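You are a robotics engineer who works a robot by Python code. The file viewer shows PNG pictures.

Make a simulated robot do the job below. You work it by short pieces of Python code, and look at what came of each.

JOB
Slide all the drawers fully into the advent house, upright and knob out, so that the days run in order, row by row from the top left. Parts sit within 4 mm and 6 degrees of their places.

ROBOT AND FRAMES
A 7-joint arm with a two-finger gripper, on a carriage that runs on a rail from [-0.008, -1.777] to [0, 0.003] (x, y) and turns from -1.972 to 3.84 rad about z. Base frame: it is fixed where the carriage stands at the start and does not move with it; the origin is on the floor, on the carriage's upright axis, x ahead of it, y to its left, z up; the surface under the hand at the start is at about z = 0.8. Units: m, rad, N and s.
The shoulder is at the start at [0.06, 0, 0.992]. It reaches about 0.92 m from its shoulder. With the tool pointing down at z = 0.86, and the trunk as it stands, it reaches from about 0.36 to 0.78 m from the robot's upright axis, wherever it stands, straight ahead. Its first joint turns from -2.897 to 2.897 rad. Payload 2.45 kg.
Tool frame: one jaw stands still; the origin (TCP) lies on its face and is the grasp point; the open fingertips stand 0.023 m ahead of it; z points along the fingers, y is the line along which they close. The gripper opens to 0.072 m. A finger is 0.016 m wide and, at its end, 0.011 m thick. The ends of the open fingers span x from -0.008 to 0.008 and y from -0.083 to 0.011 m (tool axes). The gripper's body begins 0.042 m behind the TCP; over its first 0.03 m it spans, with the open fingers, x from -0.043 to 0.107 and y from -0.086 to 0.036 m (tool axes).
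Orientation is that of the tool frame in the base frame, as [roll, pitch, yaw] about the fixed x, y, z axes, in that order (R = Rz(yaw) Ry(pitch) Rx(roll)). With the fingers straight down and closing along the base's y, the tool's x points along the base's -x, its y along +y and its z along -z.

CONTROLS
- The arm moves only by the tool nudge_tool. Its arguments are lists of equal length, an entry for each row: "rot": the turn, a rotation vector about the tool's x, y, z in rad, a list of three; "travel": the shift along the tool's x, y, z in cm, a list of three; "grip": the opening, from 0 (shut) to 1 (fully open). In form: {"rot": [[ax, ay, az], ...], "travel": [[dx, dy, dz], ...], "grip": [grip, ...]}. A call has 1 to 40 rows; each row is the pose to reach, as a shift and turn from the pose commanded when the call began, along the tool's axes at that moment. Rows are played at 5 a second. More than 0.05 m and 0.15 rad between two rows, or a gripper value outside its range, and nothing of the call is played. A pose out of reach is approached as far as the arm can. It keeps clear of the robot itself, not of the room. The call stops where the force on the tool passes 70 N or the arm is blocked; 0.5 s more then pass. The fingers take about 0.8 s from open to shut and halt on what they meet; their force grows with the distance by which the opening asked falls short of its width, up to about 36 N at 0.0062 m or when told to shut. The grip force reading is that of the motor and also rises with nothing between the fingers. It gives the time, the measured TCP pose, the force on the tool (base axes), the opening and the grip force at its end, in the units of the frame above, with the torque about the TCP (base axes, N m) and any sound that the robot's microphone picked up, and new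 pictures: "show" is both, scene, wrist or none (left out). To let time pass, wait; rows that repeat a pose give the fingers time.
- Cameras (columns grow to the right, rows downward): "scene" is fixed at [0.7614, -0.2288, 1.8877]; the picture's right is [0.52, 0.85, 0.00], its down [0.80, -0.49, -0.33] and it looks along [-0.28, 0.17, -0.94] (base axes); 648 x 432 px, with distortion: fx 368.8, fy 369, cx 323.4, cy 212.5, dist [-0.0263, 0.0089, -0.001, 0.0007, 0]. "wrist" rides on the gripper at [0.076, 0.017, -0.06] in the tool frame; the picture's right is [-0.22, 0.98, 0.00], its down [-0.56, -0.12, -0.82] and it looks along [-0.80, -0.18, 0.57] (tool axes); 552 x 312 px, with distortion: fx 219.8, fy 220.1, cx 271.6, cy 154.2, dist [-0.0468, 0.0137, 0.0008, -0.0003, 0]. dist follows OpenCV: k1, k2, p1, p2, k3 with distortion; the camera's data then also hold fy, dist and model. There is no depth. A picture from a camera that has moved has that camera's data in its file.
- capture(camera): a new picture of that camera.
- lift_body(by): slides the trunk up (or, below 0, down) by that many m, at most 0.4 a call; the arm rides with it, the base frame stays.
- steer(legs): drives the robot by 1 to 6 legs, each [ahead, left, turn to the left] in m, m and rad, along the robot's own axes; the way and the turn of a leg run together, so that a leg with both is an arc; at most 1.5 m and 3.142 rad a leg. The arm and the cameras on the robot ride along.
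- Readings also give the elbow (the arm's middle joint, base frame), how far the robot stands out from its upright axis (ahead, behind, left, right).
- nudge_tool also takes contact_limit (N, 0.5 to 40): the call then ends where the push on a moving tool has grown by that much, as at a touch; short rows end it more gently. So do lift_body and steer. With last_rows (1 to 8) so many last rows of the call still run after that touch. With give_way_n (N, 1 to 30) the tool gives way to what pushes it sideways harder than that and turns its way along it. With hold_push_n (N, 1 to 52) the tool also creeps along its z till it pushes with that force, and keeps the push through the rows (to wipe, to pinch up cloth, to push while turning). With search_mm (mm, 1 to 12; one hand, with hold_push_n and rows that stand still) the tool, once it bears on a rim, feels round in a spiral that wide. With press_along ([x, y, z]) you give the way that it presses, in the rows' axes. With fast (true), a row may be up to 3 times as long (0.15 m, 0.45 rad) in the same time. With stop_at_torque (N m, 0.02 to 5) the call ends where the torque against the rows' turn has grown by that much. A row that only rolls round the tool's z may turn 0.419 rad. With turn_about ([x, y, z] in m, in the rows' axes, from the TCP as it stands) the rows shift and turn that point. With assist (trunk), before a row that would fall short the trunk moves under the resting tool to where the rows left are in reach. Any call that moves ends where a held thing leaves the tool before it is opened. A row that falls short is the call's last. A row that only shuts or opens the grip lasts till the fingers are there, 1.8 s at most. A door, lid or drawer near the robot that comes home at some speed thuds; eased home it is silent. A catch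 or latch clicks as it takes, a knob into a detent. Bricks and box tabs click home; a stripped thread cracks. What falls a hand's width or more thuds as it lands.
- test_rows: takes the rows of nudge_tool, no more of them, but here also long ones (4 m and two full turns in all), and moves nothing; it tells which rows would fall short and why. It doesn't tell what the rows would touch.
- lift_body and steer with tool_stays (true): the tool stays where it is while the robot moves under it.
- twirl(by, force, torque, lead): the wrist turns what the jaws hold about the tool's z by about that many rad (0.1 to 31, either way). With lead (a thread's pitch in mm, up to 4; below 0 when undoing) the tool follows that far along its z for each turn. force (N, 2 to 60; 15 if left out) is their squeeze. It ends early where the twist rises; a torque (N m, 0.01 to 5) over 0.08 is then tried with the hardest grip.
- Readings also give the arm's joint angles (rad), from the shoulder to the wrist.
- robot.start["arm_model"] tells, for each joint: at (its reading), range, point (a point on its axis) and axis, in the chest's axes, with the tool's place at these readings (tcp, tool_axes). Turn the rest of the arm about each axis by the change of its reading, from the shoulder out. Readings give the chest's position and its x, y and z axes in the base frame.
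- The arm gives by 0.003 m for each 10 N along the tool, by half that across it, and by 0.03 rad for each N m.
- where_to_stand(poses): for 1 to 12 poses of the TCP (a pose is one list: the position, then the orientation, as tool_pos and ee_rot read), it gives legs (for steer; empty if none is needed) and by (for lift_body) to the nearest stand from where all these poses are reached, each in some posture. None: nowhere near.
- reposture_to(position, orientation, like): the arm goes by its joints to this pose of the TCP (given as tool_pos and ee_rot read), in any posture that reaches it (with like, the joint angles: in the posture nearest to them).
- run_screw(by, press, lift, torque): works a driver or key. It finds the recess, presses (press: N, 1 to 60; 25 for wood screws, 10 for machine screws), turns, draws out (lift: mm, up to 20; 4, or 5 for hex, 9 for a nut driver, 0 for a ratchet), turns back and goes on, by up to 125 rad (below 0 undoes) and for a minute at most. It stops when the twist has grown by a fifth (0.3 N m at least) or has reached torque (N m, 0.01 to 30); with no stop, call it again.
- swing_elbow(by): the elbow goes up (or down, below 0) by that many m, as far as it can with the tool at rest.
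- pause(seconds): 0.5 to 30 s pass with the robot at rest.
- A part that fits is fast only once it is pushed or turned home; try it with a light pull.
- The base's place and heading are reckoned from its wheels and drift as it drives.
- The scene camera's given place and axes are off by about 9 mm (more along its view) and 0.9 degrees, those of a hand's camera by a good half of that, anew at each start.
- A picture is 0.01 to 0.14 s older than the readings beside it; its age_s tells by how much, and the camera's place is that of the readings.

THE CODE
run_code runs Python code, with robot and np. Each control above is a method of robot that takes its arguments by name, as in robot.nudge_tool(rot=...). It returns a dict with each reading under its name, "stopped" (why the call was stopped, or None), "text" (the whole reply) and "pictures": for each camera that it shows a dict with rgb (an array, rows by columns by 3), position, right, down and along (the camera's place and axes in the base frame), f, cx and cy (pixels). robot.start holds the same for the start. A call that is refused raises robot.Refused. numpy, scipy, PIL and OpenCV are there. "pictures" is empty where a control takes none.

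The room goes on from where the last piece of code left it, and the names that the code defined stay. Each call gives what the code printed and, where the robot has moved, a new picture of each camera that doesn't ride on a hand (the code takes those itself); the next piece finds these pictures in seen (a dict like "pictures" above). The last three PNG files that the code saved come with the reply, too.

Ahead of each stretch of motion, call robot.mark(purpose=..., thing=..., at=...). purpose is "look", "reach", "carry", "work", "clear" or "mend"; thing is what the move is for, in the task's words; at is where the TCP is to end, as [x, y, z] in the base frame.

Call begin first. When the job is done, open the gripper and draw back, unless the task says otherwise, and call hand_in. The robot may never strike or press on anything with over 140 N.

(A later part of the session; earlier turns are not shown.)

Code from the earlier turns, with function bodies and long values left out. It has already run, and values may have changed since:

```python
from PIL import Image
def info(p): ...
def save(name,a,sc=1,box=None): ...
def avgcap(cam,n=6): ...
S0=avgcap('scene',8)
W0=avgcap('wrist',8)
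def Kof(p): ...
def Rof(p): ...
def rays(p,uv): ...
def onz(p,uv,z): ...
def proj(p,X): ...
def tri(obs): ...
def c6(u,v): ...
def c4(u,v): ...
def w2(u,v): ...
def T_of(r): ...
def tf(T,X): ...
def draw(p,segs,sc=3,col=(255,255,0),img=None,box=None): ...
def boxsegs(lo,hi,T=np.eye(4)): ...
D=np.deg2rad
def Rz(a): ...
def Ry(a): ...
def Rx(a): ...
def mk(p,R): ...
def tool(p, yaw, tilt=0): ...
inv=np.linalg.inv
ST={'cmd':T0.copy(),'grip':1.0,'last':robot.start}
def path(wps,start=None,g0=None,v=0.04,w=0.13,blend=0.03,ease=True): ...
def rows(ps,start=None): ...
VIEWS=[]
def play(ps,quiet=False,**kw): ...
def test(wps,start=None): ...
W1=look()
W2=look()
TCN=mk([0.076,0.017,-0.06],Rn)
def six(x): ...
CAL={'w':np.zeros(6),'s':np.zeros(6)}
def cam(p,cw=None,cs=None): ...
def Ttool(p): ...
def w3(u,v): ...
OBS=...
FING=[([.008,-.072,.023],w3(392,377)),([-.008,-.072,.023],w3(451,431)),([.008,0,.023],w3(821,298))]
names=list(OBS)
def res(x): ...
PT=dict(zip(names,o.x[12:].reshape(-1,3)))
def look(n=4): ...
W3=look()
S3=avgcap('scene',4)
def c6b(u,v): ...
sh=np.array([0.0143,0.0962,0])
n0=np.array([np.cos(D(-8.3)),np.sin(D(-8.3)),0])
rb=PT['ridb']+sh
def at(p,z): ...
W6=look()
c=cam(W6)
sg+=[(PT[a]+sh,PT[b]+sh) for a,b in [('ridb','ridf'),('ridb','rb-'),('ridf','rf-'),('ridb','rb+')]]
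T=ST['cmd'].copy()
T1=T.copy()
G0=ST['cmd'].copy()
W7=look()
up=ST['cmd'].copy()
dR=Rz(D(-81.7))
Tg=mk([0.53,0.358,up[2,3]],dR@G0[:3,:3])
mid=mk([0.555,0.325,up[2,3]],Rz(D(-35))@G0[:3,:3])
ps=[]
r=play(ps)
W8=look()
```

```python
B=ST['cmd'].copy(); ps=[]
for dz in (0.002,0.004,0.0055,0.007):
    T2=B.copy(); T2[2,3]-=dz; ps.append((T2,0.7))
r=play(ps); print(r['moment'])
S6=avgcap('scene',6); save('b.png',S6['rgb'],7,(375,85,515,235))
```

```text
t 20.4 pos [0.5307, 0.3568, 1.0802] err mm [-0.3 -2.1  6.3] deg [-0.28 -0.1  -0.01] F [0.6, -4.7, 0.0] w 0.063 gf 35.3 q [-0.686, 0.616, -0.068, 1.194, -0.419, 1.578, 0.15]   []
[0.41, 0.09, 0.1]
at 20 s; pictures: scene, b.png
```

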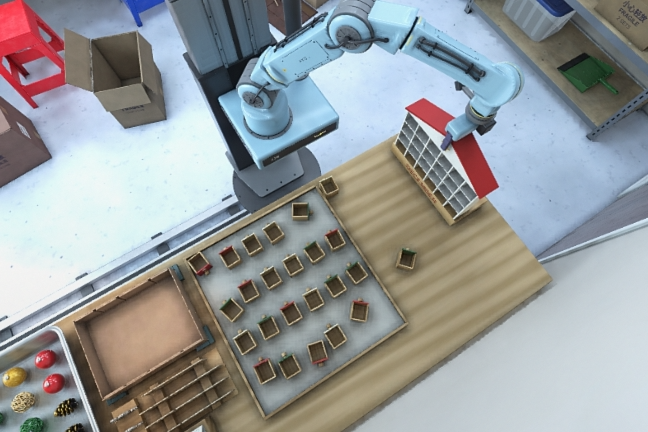

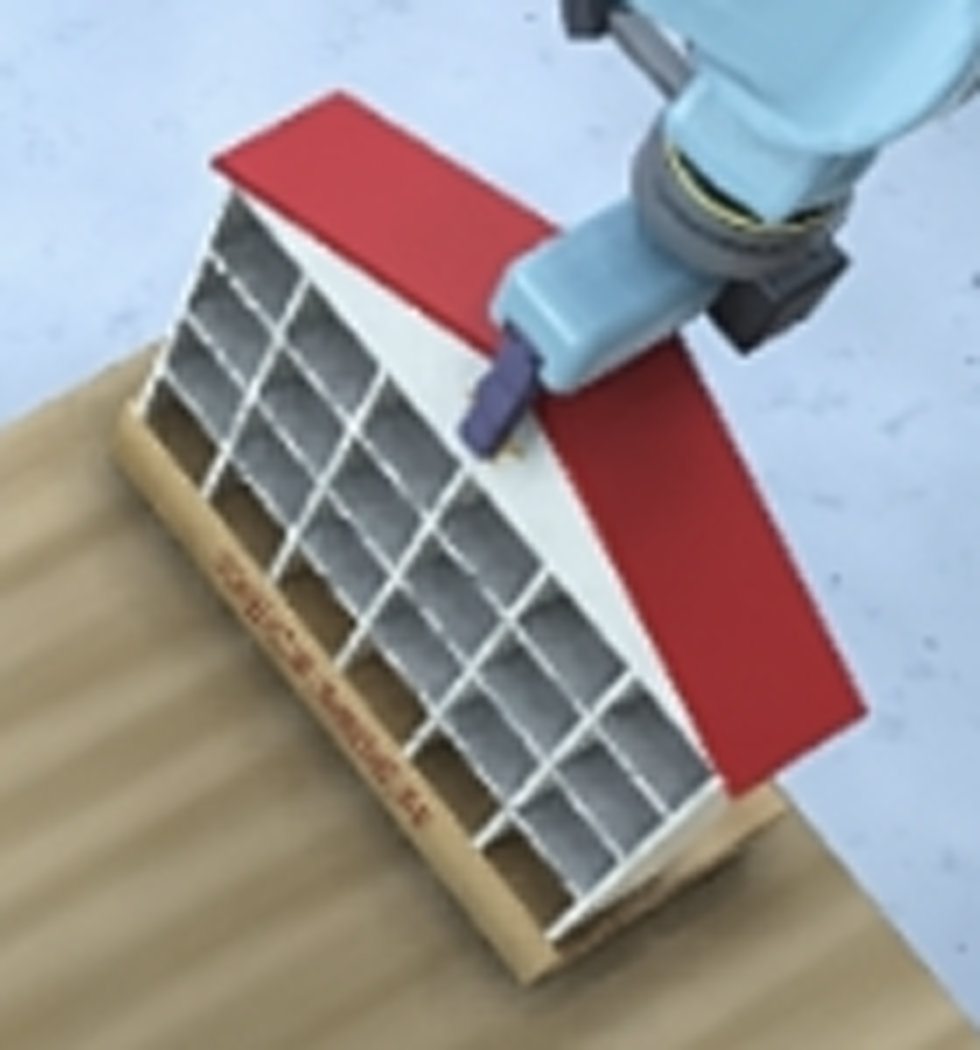

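```python
from scipy.ndimage import map_coordinates, gaussian_filter
import time
DIM=dict(L=0.055,W=0.043,H=0.038,t=0.003,Wp=0.047,Hp=0.041,tp=0.003,zp=0.0,kl=0.014,kr=0.0055,kz=0.013,ka=0.0)
def dr_edges(d):
    L,W,H,t,Wp,Hp,tp,zp=[d[k] for k in('L','W','H','t','Wp','Hp','tp','zp')]; w=W/2; p=Wp/2; i=w-t
    E=[([0,-p,Hp],[0,p,Hp]),([0,-p,zp],[0,p,zp]),([0,-p,zp],[0,-p,Hp]),([0,p,zp],[0,p,Hp]),([tp,-p,Hp],[tp,p,Hp]),
       ([tp,-p,zp],[tp,-p,Hp]),([tp,p,zp],[tp,p,Hp]),
       ([tp,-w,H],[L,-w,H]),([tp,w,H],[L,w,H]),([L,-w,H],[L,w,H]),
       ([tp,-i,H],[L-t,-i,H]),([tp,i,H],[L-t,i,H]),([L-t,-i,H],[L-t,i,H]),
       ([tp,-w,0],[L,-w,0]),([tp,w,0],[L,w,0]),([L,-w,0],[L,w,0]),([L,-w,0],[L,-w,H]),([L,w,0],[L,w,H])]
    return np.array(E,float)
def dr_boxes(d):
    return [([0,-d['Wp']/2,d['zp']],[d['tp'],d['Wp']/2,d['Hp']]),([d['tp'],-d['W']/2,0],[d['L'],d['W']/2,d['H']]),
            ([-d['kl'],-d['kr']*1.15,d['kz']-d['kr']*1.15],[0,d['kr']*1.15,d['kz']+d['kr']*1.15])]
def occluded(C,P,occ,eps=2e-4):
    out=np.zeros(len(P),bool)
    for T,lo,hi in occ:
        R=T[:3,:3]; c=(C-T[:3,3])@R; d=(P-T[:3,3])@R-c
        with np.errstate(divide='ignore',invalid='ignore'):
            t0=(np.array(lo)+eps-c)/d; t1=(np.array(hi)-eps-c)/d
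        a=np.minimum(t0,t1).max(1); b=np.maximum(t0,t1).min(1); out|=(a<b)&(a<1)&(b>0)
    return out
def grip_occ(p):
    T=Ttool(p); w=p['w']
    return [(T,[-.0095,-.0012,-.05],[.0095,.0145,.0245]),(T,[-.0095,-.0012,-.05],[.0095,.018,0]),(T,[-.0095,-w-.0145,-.05],[.0095,-w+.0012,.0245]),(T,[-.0095,-w-.018,-.05],[.0095,-w,0])]
def prep(p):
    if 'sm' not in p: p['sm']=gaussian_filter(p['rgb'].astype(np.float32),(0.5,0.5,0))
    return p['sm']
def measure(p,c,E,occ,r=3,step=2.0,thr=5,trim=1.5):
    """E world edges (n,2,3) -> edge idx, s, measured px, normal, strength"""
    im=prep(p); h,w=im.shape[:2]; I=[];S=[]
    for k,(A,B) in enumerate(E):
        if min((A-c['position'])@c['along'],(B-c['position'])@c['along'])<0.015: continue
        u=proj(c,[A,B]); l=np.linalg.norm(u[0]-u[1])
        if l<2*trim+1 or l>3000: continue
        n=int(min(40,max(1,(l-2*trim)/step))); I+=[k]*n; S+=list(trim/l+(np.arange(n)+.5)/n*(1-2*trim/l))
    if not I: return None
    I=np.array(I);S=np.array(S); P=E[I,0]*(1-S[:,None])+E[I,1]*S[:,None]
    u=proj(c,P); t=proj(c,P+1e-3*(E[I,1]-E[I,0]))-u; t/=np.linalg.norm(t,axis=1,keepdims=True); N=np.c_[-t[:,1],t[:,0]]
    cc=(P-c['position'])@Rof(c)
    ok=(u[:,0]>r)&(u[:,0]<w-1-r)&(u[:,1]>r)&(u[:,1]<h-1-r)&(np.hypot(cc[:,0],cc[:,1])<1.8*cc[:,2])
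    if 'Tn' in p: ok&=~((u[:,1]>247+np.clip(350-u[:,0],0,None)*0.04)&(u[:,0]<408)); occ=occ+grip_occ(p)
    ok&=~occluded(c['position'],P,occ)
    I,S,u,t,N=I[ok],S[ok],u[ok],t[ok],N[ok]
    if len(I)==0: return None
    o=np.arange(-r-.5,r+.51,0.25); prof=0
    for dt in(-.8,0,.8):
        q=(u+dt*t)[:,None]+o[None,:,None]*N[:,None]
        prof=prof+np.stack([map_coordinates(im[...,k],[q[...,1],q[...,0]],order=1,mode='nearest') for k in range(3)],-1)/3
    g=np.linalg.norm(prof[:,4:]-prof[:,:-4],axis=2); og=o[2:-2]
    g=gaussian_filter(g,(0,1.0),mode='nearest')
    pk=np.zeros_like(g,bool); pk[:,1:-1]=(g[:,1:-1]>=g[:,2:])&(g[:,1:-1]>g[:,:-2])
    sc=np.where(pk&(g>thr),np.sqrt(g)*np.exp(-.5*(og/(0.6*r))**2),0); j=np.clip(sc.argmax(1),1,len(og)-2); ar=np.arange(len(j)); good=sc.max(1)>0
    a,b,cg=g[ar,j-1],g[ar,j],g[ar,j+1]; off=og[j]+0.25*0.5*(a-cg)/np.minimum(a-2*b+cg,-1e-6)
    return dict(I=I[good],S=S[good],u=(u+off[:,None]*N)[good],N=N[good],g=b[good],n=len(I))
def eres(c,E,m):
    P=E[m['I'],0]*(1-m['S'][:,None])+E[m['I'],1]*m['S'][:,None]
    return ((proj(c,P)-m['u'])*m['N']).sum(1)
def pose6(x): return mk(x[:3],Rz(x[3])@Ry(x[4])@Rx(x[5]))
def wE(T,E): return tf(T,E.reshape(-1,3)).reshape(-1,2,3)
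FB={'a1':((138,415),(97,368)),'a2':((222,341),(257,397)),'a3':((309,290),(345,347)),'a4':((393,241),(431,295)),'a5':((553,183),(490,183)),'a6':((620,60),(651,108)),
'b1':((222,556),(273,603)),'b2':((298,475),(333,533)),'b3':((387,420),(424,480)),'b4':((474,369),(510,428)),'b5':((560,321),(597,377)),'b6':((644,272),(677,325)),
'c1':((280,676),(321,740)),'c2':((376,620),(413,682)),'c3':((468,563),(507,625)),'c4':((558,509),(595,570)),'c5':((644,456),(684,515)),'c6':((726,405),(770,459)),
'd1':((365,791),(399,862)),'d2':((463,775),(499,838)),'d3':((600,783),(578,710)),'d4':((643,654),(684,718)),'d5':((762,549),(753,623))}
FB={k:[c4(*a) for a in v] for k,v in FB.items()}; FB['e1']=[c6(416,725),c6(392,827)]
DR={}
for k,v in FB.items():
    z=0.80 if k in('a6','e1') else 0.803
    f,b=onz(cam(S0),v,z+0.039); a=(b-f)/np.linalg.norm(b-f); m=(f+b)/2-a*DIM['L']/2
    DR[k]=np.array([m[0],m[1],z,np.arctan2(a[1],a[0]),0,0]); print(k,DR[k][:2].round(3),round(np.rad2deg(DR[k][3])),round(np.linalg.norm(b-f),4))
def knob_segs(T,d):
    sg=[]
    for x in (0,-d['kl']):
        P=tf(T,[[x,d['kr']*np.cos(a),d['kz']+d['kr']*np.sin(a)] for a in np.linspace(0,2*np.pi,13)]); sg+=list(zip(P[:-1],P[1:]))
    return sg
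def vis_segs(c,E,occ,n=8):
    s=np.linspace(0,1,n+1); P=E[:,0,None]*(1-s[None,:,None])+E[:,1,None]*s[None,:,None]
    M=(P[:,1:]+P[:,:-1])/2; v=~occluded(c['position'],M.reshape(-1,3),occ)
    return list(zip(P[:,:-1].reshape(-1,3)[v],P[:,1:].reshape(-1,3)[v]))
def dr_occ(keys=None,d=None): return [(pose6(DR[k]),lo,hi) for k in (DR if keys is None else keys) for lo,hi in dr_boxes(d or DIM)]
def show_dr(p,sc=3,keys=None,c=None,img=None):
    c=c or cam(p); occ=dr_occ(keys,dict(DIM,kr=DIM['kr']*.6)); E=np.concatenate([wE(pose6(DR[k]),dr_edges(DIM)) for k in (keys or DR)])
    sg=vis_segs(c,E,occ,4)
    for k in (keys or DR): sg+=knob_segs(pose6(DR[k]),DIM)
    return draw(c,sg,sc,col=(0,255,255),img=img)
Image.fromarray(show_dr(W1,6)[:660,:1400]).save('a.png'); Image.fromarray(show_dr(W0,5)[:820,100:1600]).save('b.png')
```

```text
a1 [ 0.428 -0.409] -167 0.048
a2 [ 0.405 -0.334] 3 0.0505
a3 [ 0.405 -0.261] 2 0.0521
a4 [ 0.404 -0.19 ] 4 0.0515
a5 [ 0.43  -0.061] -122 0.0478
a6 [0.363 0.034] -1 0.0473
b1 [ 0.542 -0.404] 18 0.0494
b2 [ 0.52  -0.332] 2 0.0488
b3 [ 0.519 -0.259] 2 0.0513
b4 [ 0.52  -0.187] 0 0.0509
b5 [ 0.521 -0.115] 1 0.05
b6 [ 0.52  -0.042] -1 0.0471
c1 [ 0.635 -0.406] 5 0.051
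c2 [ 0.636 -0.333] 2 0.0489
c3 [ 0.636 -0.259] 2 0.0502
c4 [ 0.637 -0.187] 0 0.0495
c5 [ 0.637 -0.115] 2 0.05
c6 [ 0.637 -0.046] 6 0.0494
d1 [ 0.729 -0.392] -2 0.0499
d2 [ 0.752 -0.331] 1 0.0462
d3 [ 0.812 -0.257] 166 0.0485
d4 [ 0.752 -0.188] 2 0.0497
d5 [ 0.737 -0.078] -41 0.0506
e1 [0.69  0.126] -49 0.0529
at 20 s; pictures: a.png, b.png
```

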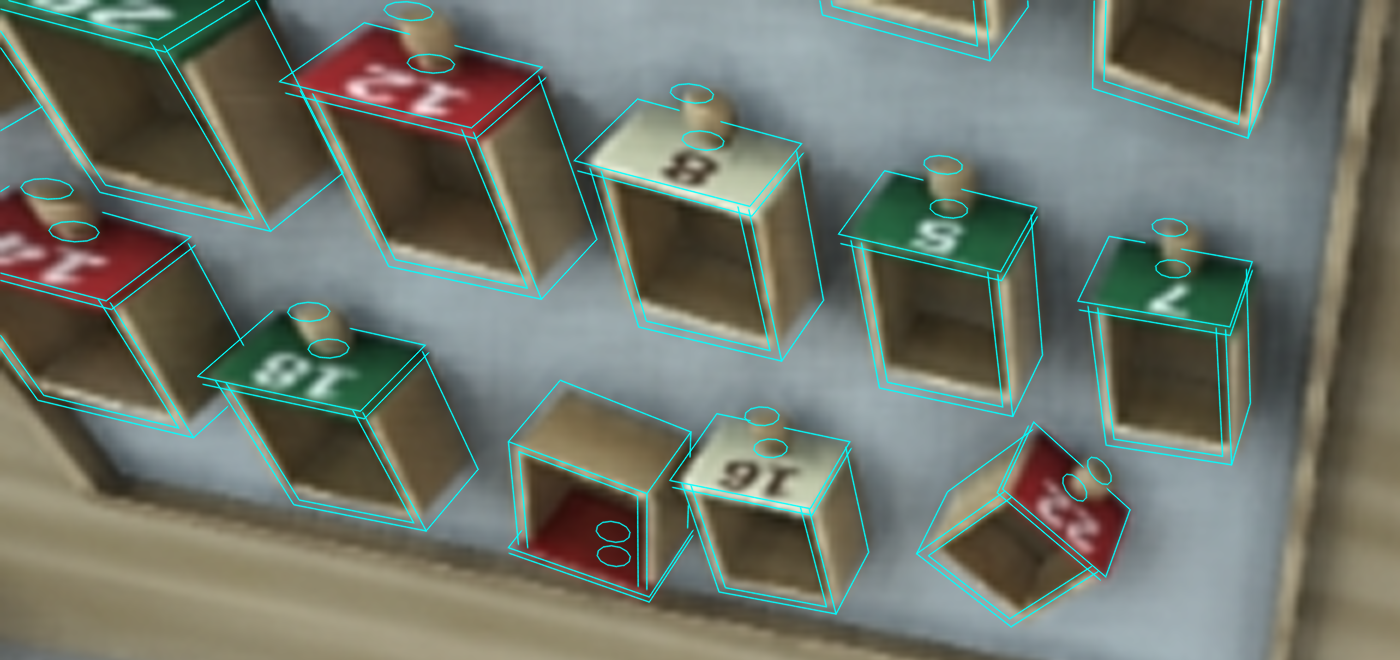

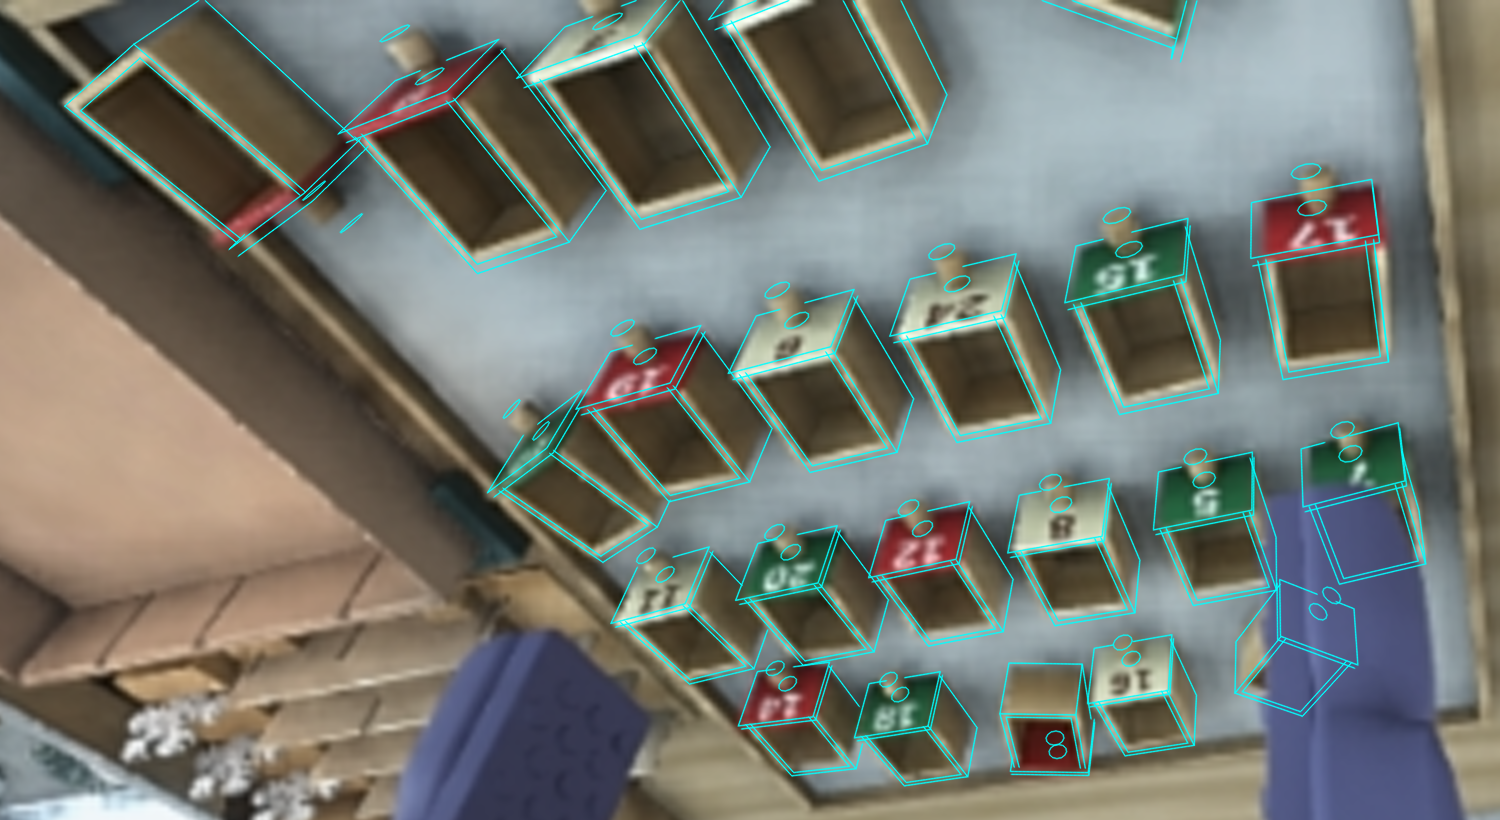

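```python
def solve(P,terms,pri,iters=4,verbose=False):
    """P: dict name->array (free blocks). terms: (names,fn(P),robust scale or None). pri: name->(mean,sigma)"""
    off={};n=0
    for k in P: off[k]=n; n+=len(P[k])
    for it in range(iters):
        H=np.zeros((n,n)); g=np.zeros(n); cost=0
        for names,fn,rob in terms:
            r=fn(P)
            if len(r)==0: continue
            cols=[];J=[]
            for k in names:
                if k not in P: continue
                for i in range(len(P[k])):
                    if k in pri and np.broadcast_to(pri[k][1],P[k].shape)[i]<1e-7: continue
                    P[k][i]+=1e-5; J.append((fn(P)-r)/1e-5); P[k][i]-=1e-5; cols.append(off[k]+i)
            if not cols: continue
            J=np.array(J).T; w=np.ones(len(r)) if rob is None else 1/(1+(r/rob)**2)
            H[np.ix_(cols,cols)]+=J.T@(J*w[:,None]); g[cols]+=J.T@(w*r); cost+=(w*r*r).sum()
        for k,(m,s) in pri.items():
            if k in P:
                i=np.arange(off[k],off[k]+len(P[k])); s=np.maximum(np.broadcast_to(s,P[k].shape),1e-8); H[i,i]+=1/s**2; g[i]+=(P[k]-m)/s**2
        H[np.arange(n),np.arange(n)]+=1e-3
        sc=1/np.sqrt(np.diag(H)); dx=-sc*np.linalg.solve(H*sc[:,None]*sc[None],g*sc)
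        for k in P: P[k]=P[k]+dx[off[k]:off[k]+len(P[k])]
        if verbose: print(it,round(cost,1))
    C=np.sqrt(np.diag(np.linalg.inv(H*sc[:,None]*sc[None])))*sc
    return P,{k:C[off[k]:off[k]+len(P[k])] for k in P}
for i,p in enumerate(VIEWS): p['id']='v%d'%i; p['dv']=np.zeros(6)
def Ttool(p,dv=None): return p['Tn']@inv(TCN)@six(p.get('dv',np.zeros(6)) if dv is None else dv)
def cam(p,P={}):
    q={k:p[k] for k in('rgb','f','fy','cx','cy','dist')}
    if 'Tn' in p: T=Ttool(p,P.get(p.get('id')))@TCN@six(P.get('cw',CAL['w']))
    else: T=mk(p['position'],Rof(p))@six(P.get('cs',CAL['s']))
    q['position']=T[:3,3]; q['right'],q['down'],q['along']=T[:3,0],T[:3,1],T[:3,2]; q['R']=T[:3,:3]; return q
def Rof(p):
    if 'R' in p: return p['R']
    R=np.stack([p['right'],p['down'],p['along']],1); u,s,vt=np.linalg.svd(R); return u@vt
def cn(p): return ['cw',p['id']] if 'Tn' in p else ['cs']
DK=['L','W','H','t','Wp','Hp','tp','zp']
def dimof(P): return dict(DIM,**dict(zip(DK,P['dim']))) if 'dim' in P else DIM
DIM.update(L=0.053,W=0.041,Wp=0.045,Hp=0.039,H=0.036)
ZT={'tray':0.803,'table':0.80}
def drT(k,P):
    x=P[k].copy() if k in P else DR[k].copy()
    if k!='a1' and 'z' in P: x[2]=P['z'][1 if k in('a6','e1') else 0]
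    return pose6(x)
PTERMS=[]
for n in names:
    for p,uv in OBS[n]: PTERMS.append((cn(p)+[n],(lambda P,p=p,uv=uv,n=n:(proj(cam(p,P),P[n])[0]-uv)/0.5),2.))
FTERM=(['cw'],lambda P:np.concatenate([(proj(cam(W0,P),tf(Ttool(W0,P.get('v0')),X))[0]-uv)/0.8 for X,uv in FING]),None)
PRI={'cw':(0,np.array([.004,.004,.006,.007,.007,.007])),'cs':(0,np.array([.008,.008,.012,.012,.012,.012]))}
VS=np.array([.0007]*3+[.002]*3)
t0=time.time()
DR['a1'][2]=0.808
for r_ in (3,2,1.5,1.5):
    P={'cw':CAL['w'].copy(),'cs':CAL['s'].copy(),'dim':np.array([DIM[k] for k in DK]),'z':np.array([ZT['tray'],ZT['table']])}
    pri=dict(PRI); pri['dim']=(P['dim'].copy(),0.002); pri['z']=(P['z'].copy(),0.005)
    for n in names: P[n]=PT[n].copy()
    for k in DR: P[k]=DR[k].copy(); pri[k]=(DR[k].copy(),np.array([.01,.01,0,.2,0,0]) if k!='a1' else np.array([.01,.01,.01,.2,.2,.2]))
    terms=PTERMS+[FTERM]; occ=dr_occ()
    for p in (S0,W0,W1,W2):
        if 'Tn' in p: P[p['id']]=p['dv'].copy(); pri[p['id']]=(0,VS)
        for k in DR:
            m=measure(p,cam(p),wE(pose6(DR[k]),dr_edges(DIM)),occ,r=r_)
            if m is not None and len(m['I'])>3: terms.append((cn(p)+[k,'dim','z'],(lambda P,p=p,k=k,m=m:eres(cam(p,P),wE(drT(k,P),dr_edges(dimof(P))),m)/0.7),1.0))
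    P,C=solve(P,terms,pri,2)
    CAL['w'],CAL['s']=P['cw'],P['cs']; DIM=dimof(P); ZT={'tray':P['z'][0],'table':P['z'][1]}
    for n in names: PT[n]=P[n]
    for k in DR:
        DR[k]=P[k]
        if k!='a1': DR[k][2]=P['z'][1 if k in('a6','e1') else 0]
    for p in (W0,W1,W2): p['dv']=P[p['id']]
    print(r_,round(time.time()-t0),P['cw'].round(4),P['cs'].round(4),P['dim'].round(4),P['z'].round(4))
print(C['cw'].round(4),C['cs'].round(4),C['z'].round(4))
for k in DR: print(k,DR[k][:3].round(4),np.rad2deg(DR[k][3:]).round(1))
Image.fromarray(show_dr(W1,6)[:660,:1400]).save('a.png'); Image.fromarray(show_dr(W0,5)[:820,100:1600]).save('b.png'); Image.fromarray(show_dr(S0,5)[850:2000,900:2150]).save('c.png')
```

```text
3 3 [-0.0022 -0.0034  0.0114  0.0079 -0.0007 -0.0017] [ 0.0012  0.009  -0.0085  0.0052  0.0104 -0.0001] [0.0504 0.04   0.0379 0.0018 0.045  0.041  0.0024 0.0018] [0.8022 0.7995]
2 5 [-0.0022 -0.0035  0.0113  0.0073 -0.0006 -0.0016] [ 0.002   0.0047 -0.0078  0.0014  0.0098 -0.0005] [0.0495 0.039  0.0394 0.001  0.0449 0.0431 0.0021 0.0035] [0.8004 0.7986]
1.5 7 [-0.0023 -0.0034  0.0114  0.0082 -0.0001 -0.0016] [ 0.0028  0.004  -0.0081  0.0011  0.009  -0.0005] [0.0488 0.038  0.0408 0.0004 0.0448 0.0452 0.0019 0.005 ] [0.7984 0.7976]
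1.5 10 [-0.0024 -0.0033  0.0115  0.009   0.0003 -0.0015] [ 0.004   0.006  -0.0088  0.0033  0.0076 -0.0006] [0.0481 0.0376 0.0416 0.0001 0.0449 0.0466 0.0015 0.0059] [0.7972 0.7977]
[0.0004 0.0003 0.0006 0.0017 0.0028 0.0021] [0.0029 0.0032 0.0031 0.0029 0.0026 0.0029] [0.0018 0.0019]
a1 [ 0.426  -0.4172  0.8021] [-1.704e+02 -1.000e-01  7.100e+00]
a2 [ 0.4063 -0.3332  0.7972] [1.8 0.  0. ]
a3 [ 0.4065 -0.2598  0.7972] [0.5 0.  0. ]
a4 [ 0.4062 -0.1886  0.7972] [4. 0. 0.]
a5 [ 0.4273 -0.0614  0.7972] [-122.5    0.     0. ]
a6 [0.3678 0.0366 0.7977] [-5.2  0.   0. ]
b1 [ 0.5443 -0.4037  0.7972] [16.7  0.   0. ]
b2 [ 0.5219 -0.3322  0.7972] [-0.3  0.   0. ]
b3 [ 0.5225 -0.26    0.7972] [0.5 0.  0. ]
b4 [ 0.5227 -0.1865  0.7972] [-1.  0.  0.]
b5 [ 0.522  -0.1155  0.7972] [3.2 0.  0. ]
b6 [ 0.522  -0.0397  0.7972] [-4.4  0.   0. ]
c1 [ 0.6382 -0.4061  0.7972] [1.8 0.  0. ]
c2 [ 0.6367 -0.3308  0.7972] [-3.6  0.   0. ]
c3 [ 0.6376 -0.2591  0.7972] [-1.7  0.   0. ]
c4 [ 0.6394 -0.1859  0.7972] [-3.3  0.   0. ]
c5 [ 0.6374 -0.1146  0.7972] [-0.1  0.   0. ]
c6 [ 0.6375 -0.0435  0.7972] [3.9 0.  0. ]
d1 [ 0.7309 -0.3934  0.7972] [-4.4  0.   0. ]
d2 [ 0.7532 -0.3311  0.7972] [-2.9  0.   0. ]
d3 [ 0.8113 -0.2571  0.7972] [165.8   0.    0. ]
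d4 [ 0.7551 -0.1881  0.7972] [2.3 0.  0. ]
d5 [ 0.737  -0.0773  0.7972] [-41.6   0.    0. ]
e1 [0.6897 0.1209 0.7977] [-47.7   0.    0. ]
at 20 s; pictures: a.png, b.png, c.png
```

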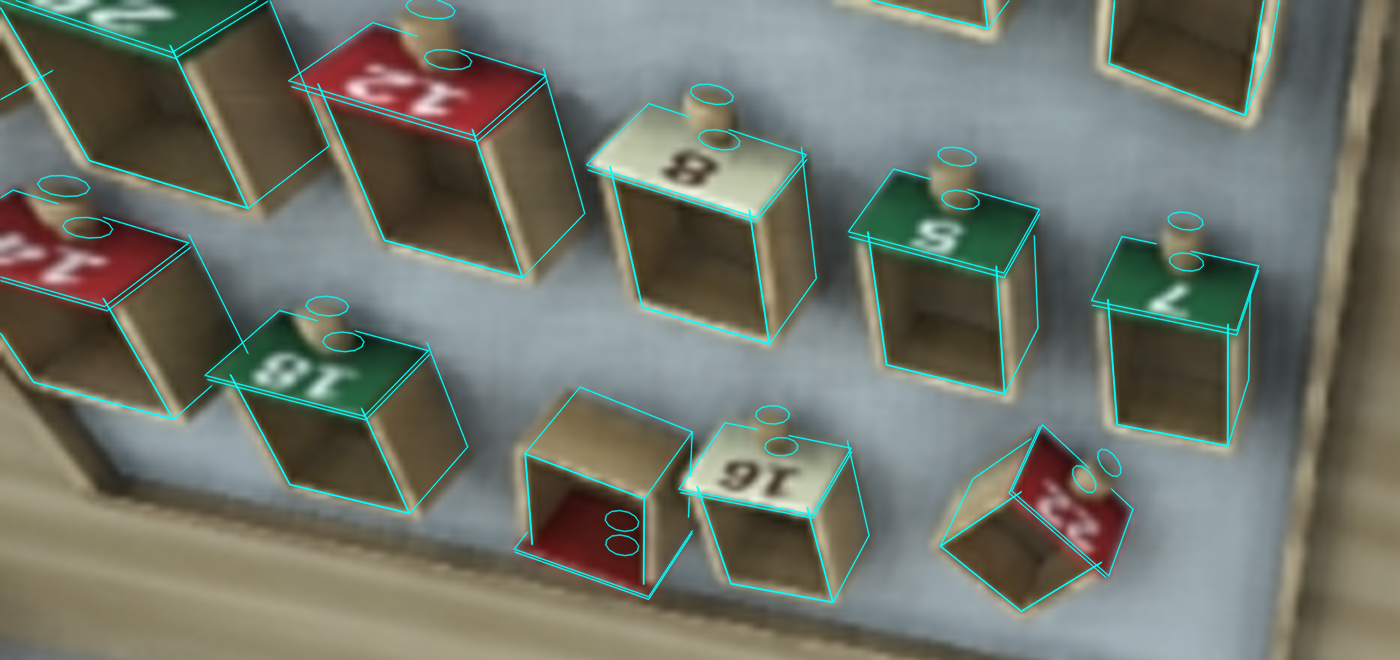

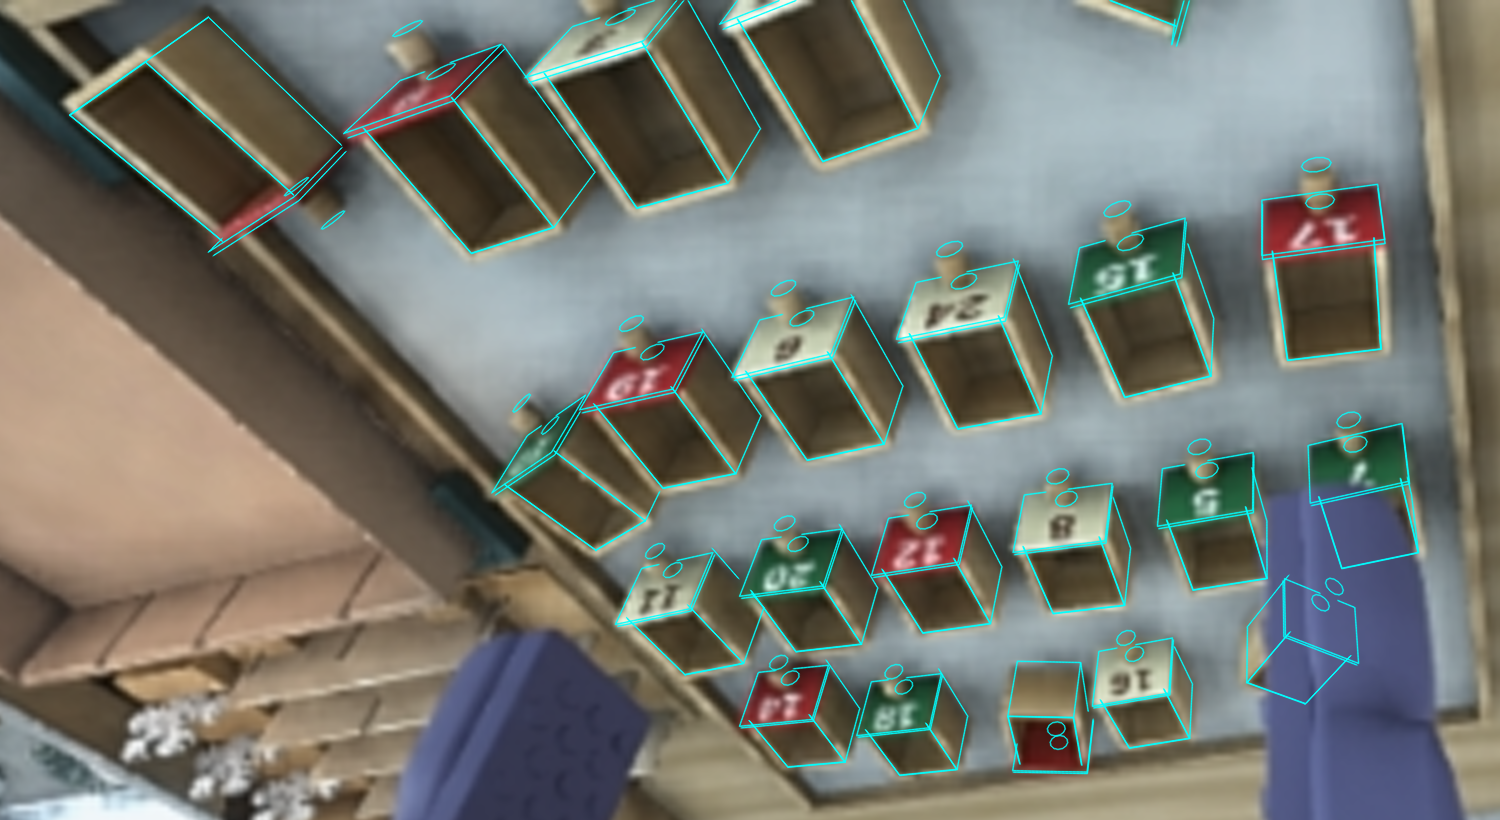

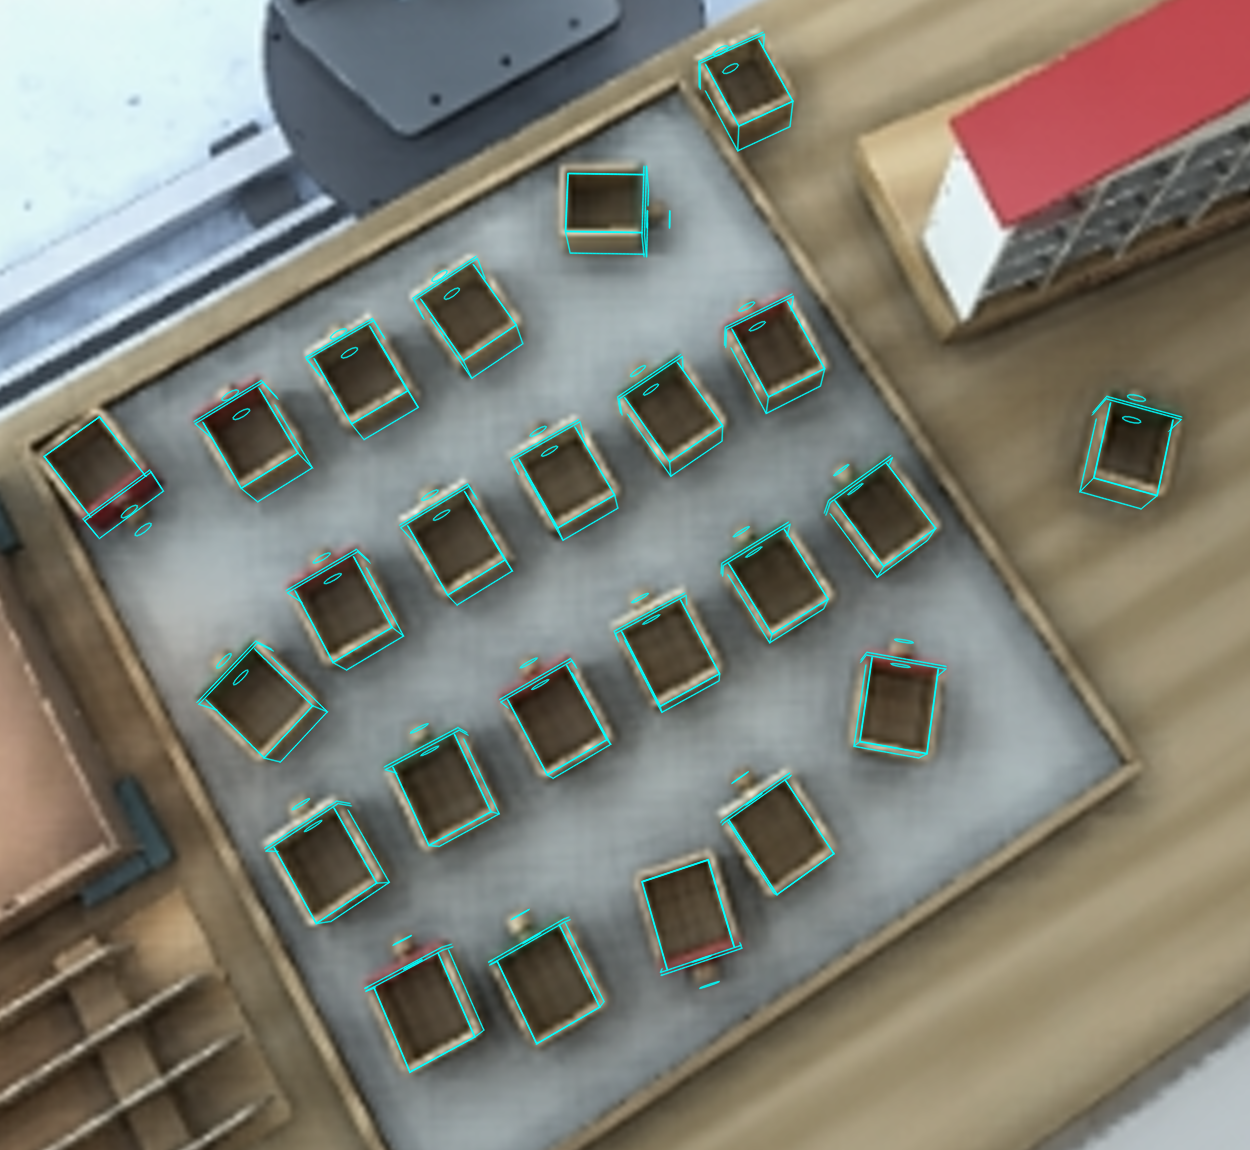

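```python
WOOD=np.array([1,.3,-.8]); LUM=np.array([.58,.58,.58])
def dr_pol():
    z=[0,0,0]
    pol=[z]*7+[[0,1,0],[0,-1,0],[-1,0,0],[0,-1,0],[0,1,0],[1,0,0]]+[z]*5
    return np.array(pol,float),np.array([WOOD]*18)
def measure(p,c,E,occ,r=3,step=2.0,thr=5,trim=1.5,pol=None,cw=None):
    im=prep(p); h,w=im.shape[:2]; I=[];S=[]
    dep=(E-c['position'])@c['along']; U=proj(c,E.reshape(-1,3)).reshape(-1,2,2); Ls=np.linalg.norm(U[:,0]-U[:,1],axis=1)
    for k,l in enumerate(Ls):
        if dep[k].min()<0.015 or l<2*trim+1 or l>3000: continue
        n=int(min(40,max(1,(l-2*trim)/step))); I+=[k]*n; S+=list(trim/l+(np.arange(n)+.5)/n*(1-2*trim/l))
    if not I: return None
    I=np.array(I);S=np.array(S); P=E[I,0]*(1-S[:,None])+E[I,1]*S[:,None]
    u=proj(c,P); t=proj(c,P+1e-3*(E[I,1]-E[I,0]))-u; t/=np.linalg.norm(t,axis=1,keepdims=True); N=np.c_[-t[:,1],t[:,0]]
    cc=(P-c['position'])@Rof(c)
    ok=(u[:,0]>r)&(u[:,0]<w-1-r)&(u[:,1]>r)&(u[:,1]<h-1-r)&(np.hypot(cc[:,0],cc[:,1])<1.8*cc[:,2])
    if 'Tn' in p: ok&=~((u[:,1]>247+np.clip(350-u[:,0],0,None)*0.04)&(u[:,0]<408)); occ=occ+grip_occ(p)
    ok&=~occluded(c['position'],P,occ)
    I,S,u,t,N,P=I[ok],S[ok],u[ok],t[ok],N[ok],P[ok]
    if len(I)==0: return None
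    o=np.arange(-r-.5,r+.51,0.25); prof=0
    for dt in(-.8,0,.8):
        q=(u+dt*t)[:,None]+o[None,:,None]*N[:,None]
        prof=prof+np.stack([map_coordinates(im[...,k],[q[...,1],q[...,0]],order=1,mode='nearest') for k in range(3)],-1)/3
    dp=prof[:,4:]-prof[:,:-4]; g=np.linalg.norm(dp,axis=2); og=o[2:-2]
    if pol is not None:
        has=np.abs(pol[I]).sum(1)>0; sg=np.sign(((proj(c,P+1e-4*pol[I])-u)*N).sum(1))
        gs=np.clip((dp*cw[I][:,None]).sum(2)*sg[:,None],0,None); g=np.where(has[:,None],gs,g)
    g=gaussian_filter(g,(0,1.0),mode='nearest')
    pk=np.zeros_like(g,bool); pk[:,1:-1]=(g[:,1:-1]>=g[:,2:])&(g[:,1:-1]>g[:,:-2])
    sc=np.where(pk&(g>thr),np.sqrt(g)*np.exp(-.5*(og/(0.6*r))**2),0); j=np.clip(sc.argmax(1),1,len(og)-2); ar=np.arange(len(j)); good=sc.max(1)>0
    a,b,cg=g[ar,j-1],g[ar,j],g[ar,j+1]; off=og[j]+0.25*0.5*(a-cg)/np.minimum(a-2*b+cg,-1e-6)
    return dict(I=I[good],S=S[good],u=(u+off[:,None]*N)[good],N=N[good],g=b[good],n=len(I))
def meas_dr(p,c,T,occ,r,d=None):
    pol,cw=dr_pol(); return measure(p,c,wE(T,dr_edges(d or DIM)),occ,r=r,pol=pol@T[:3,:3].T,cw=cw)
DIM.update(L=0.052,W=0.043,H=0.038,t=0.003,Wp=0.045,Hp=0.040,tp=0.003,zp=0.0,kl=0.011); ZT={'tray':0.803,'table':0.80}
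for k in DR: DR[k][2]=0.80 if k in('a6','e1') else 0.803
DR['a1'][2]=0.806; D0=np.array([DIM[k] for k in DK])
for r_ in (2.5,2,1.5,1.5):
    P={'cw':CAL['w'].copy(),'cs':CAL['s'].copy(),'dim':np.array([DIM[k] for k in DK]),'z':np.array([ZT['tray'],ZT['table']])}
    pri=dict(PRI); pri['dim']=(D0,np.array([.002,.002,.002,0,.002,.002,0,0])); pri['z']=(np.array([.803,.8]),0.005)
    for n in names: P[n]=PT[n].copy()
    for k in DR: P[k]=DR[k].copy(); pri[k]=(DR[k].copy(),np.array([.01,.01,0,.2,0,0]) if k!='a1' else np.array([.01,.01,.01,.2,.2,.2]))
    terms=PTERMS+[FTERM]; occ=dr_occ()
    for p in (S0,W0,W1,W2):
        if 'Tn' in p: P[p['id']]=p['dv'].copy(); pri[p['id']]=(0,VS)
        for k in DR:
            m=meas_dr(p,cam(p),pose6(DR[k]),occ,r_)
            if m is not None and len(m['I'])>3: terms.append((cn(p)+[k,'dim','z'],(lambda P,p=p,k=k,m=m:eres(cam(p,P),wE(drT(k,P),dr_edges(dimof(P))),m)/0.7),1.0))
    P,C=solve(P,terms,pri,2)
    CAL['w'],CAL['s']=P['cw'],P['cs']; DIM=dimof(P); ZT={'tray':P['z'][0],'table':P['z'][1]}
    for n in names: PT[n]=P[n]
    for k in DR:
        DR[k]=P[k]
        if k!='a1': DR[k][2]=P['z'][1 if k in('a6','e1') else 0]
    for p in (W0,W1,W2): p['dv']=P[p['id']]
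    print(r_,P['cw'].round(4),P['cs'].round(4),P['dim'].round(4),P['z'].round(4))
for k in DR: print(k,DR[k][:3].round(4),np.rad2deg(DR[k][3:]).round(1))
Image.fromarray(show_dr(W0,5)[:820,100:1600]).save('a.png'); Image.fromarray(show_dr(S0,5)[850:2000,900:2150]).save('b.png')
def hand_segs(T):
    return boxsegs([-.02,-.08,-.075],[.02,.02,-.042],T)+boxsegs([-.043,-.018,-.09],[-.02,.018,-.058],T)+boxsegs([-.013,-.013,-.028],[.013,.013,-.002],T@TCN)+boxsegs([-.008,0,-.042],[.008,.011,.023],T)
ims=[]
for S,T in((S0,Ttool(W0)),(S3,Ttool(W3)),(S6,T_of(ST['last']))):
    c=cam(S); u=proj(c,tf(T,[0.02,0,-0.06]))[0]; a=draw(c,hand_segs(T),8); x,y=int(u[0]*8),int(u[1]*8); ims.append(a[y-300:y+300,x-300:x+300])
Image.fromarray(np.hstack(ims)).save('c.png')
```

```text
2.5 [-0.0027 -0.0033  0.0116  0.0085  0.0015  0.001 ] [ 0.0054  0.014  -0.0017  0.0112  0.0075  0.0009] [0.0503 0.0439 0.0364 0.003  0.0439 0.0398 0.003  0.    ] [0.8054 0.8043]
2 [-0.0025 -0.0033  0.0115  0.0088  0.0009  0.0006] [0.0043 0.0112 0.0017 0.0098 0.0087 0.0011] [0.0498 0.044  0.0363 0.003  0.0436 0.0398 0.003  0.    ] [0.8076 0.8063]
1.5 [-0.0025 -0.0032  0.0115  0.0093  0.0009  0.0009] [0.0038 0.0094 0.0043 0.009  0.0093 0.0015] [0.0496 0.0439 0.0364 0.003  0.0435 0.0396 0.003  0.    ] [0.809 0.807]
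1.5 [-0.0025 -0.0032  0.0114  0.0094  0.0009  0.001 ] [0.0038 0.0086 0.0064 0.0089 0.0095 0.0018] [0.0494 0.0438 0.0363 0.003  0.0434 0.0395 0.003  0.    ] [0.81   0.8073]
a1 [ 0.4239 -0.4101  0.8154] [-171.5    0.2   11.2]
a2 [ 0.4047 -0.3251  0.81  ] [2.7 0.  0. ]
a3 [ 0.4049 -0.2534  0.81  ] [0.5 0.  0. ]
a4 [ 0.4054 -0.1836  0.81  ] [4.2 0.  0. ]
a5 [ 0.4252 -0.0584  0.81  ] [-120.7    0.     0. ]
a6 [0.3663 0.0373 0.8073] [-3.7  0.   0. ]
b1 [ 0.5402 -0.3952  0.81  ] [17.8  0.   0. ]
b2 [ 0.5183 -0.3242  0.81  ] [-0.8  0.   0. ]
b3 [ 0.5187 -0.2535  0.81  ] [0.6 0.  0. ]
b4 [ 0.519  -0.1819  0.81  ] [-1.1  0.   0. ]
b5 [ 0.5191 -0.1122  0.81  ] [2.6 0.  0. ]
b6 [ 0.5194 -0.0378  0.81  ] [-4.8  0.   0. ]
c1 [ 0.6318 -0.3967  0.81  ] [1.6 0.  0. ]
c2 [ 0.6314 -0.3231  0.81  ] [-3.9  0.   0. ]
c3 [ 0.6319 -0.2532  0.81  ] [-1.2  0.   0. ]
c4 [ 0.6324 -0.1807  0.81  ] [-4.9  0.   0. ]
c5 [ 0.6324 -0.1114  0.81  ] [0.5 0.  0. ]
c6 [ 0.6326 -0.0417  0.81  ] [2.9 0.  0. ]
d1 [ 0.7221 -0.3843  0.81  ] [-4.2  0.   0. ]
d2 [ 0.7447 -0.3236  0.81  ] [-3.3  0.   0. ]
d3 [ 0.8017 -0.2503  0.81  ] [167.1   0.    0. ]
d4 [ 0.7461 -0.1836  0.81  ] [1.4 0.  0. ]
d5 [ 0.7309 -0.0756  0.81  ] [-41.4   0.    0. ]
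e1 [0.6854 0.1212 0.8073] [-48.   0.   0.]
at 20 s; pictures: a.png, b.png, c.png
```

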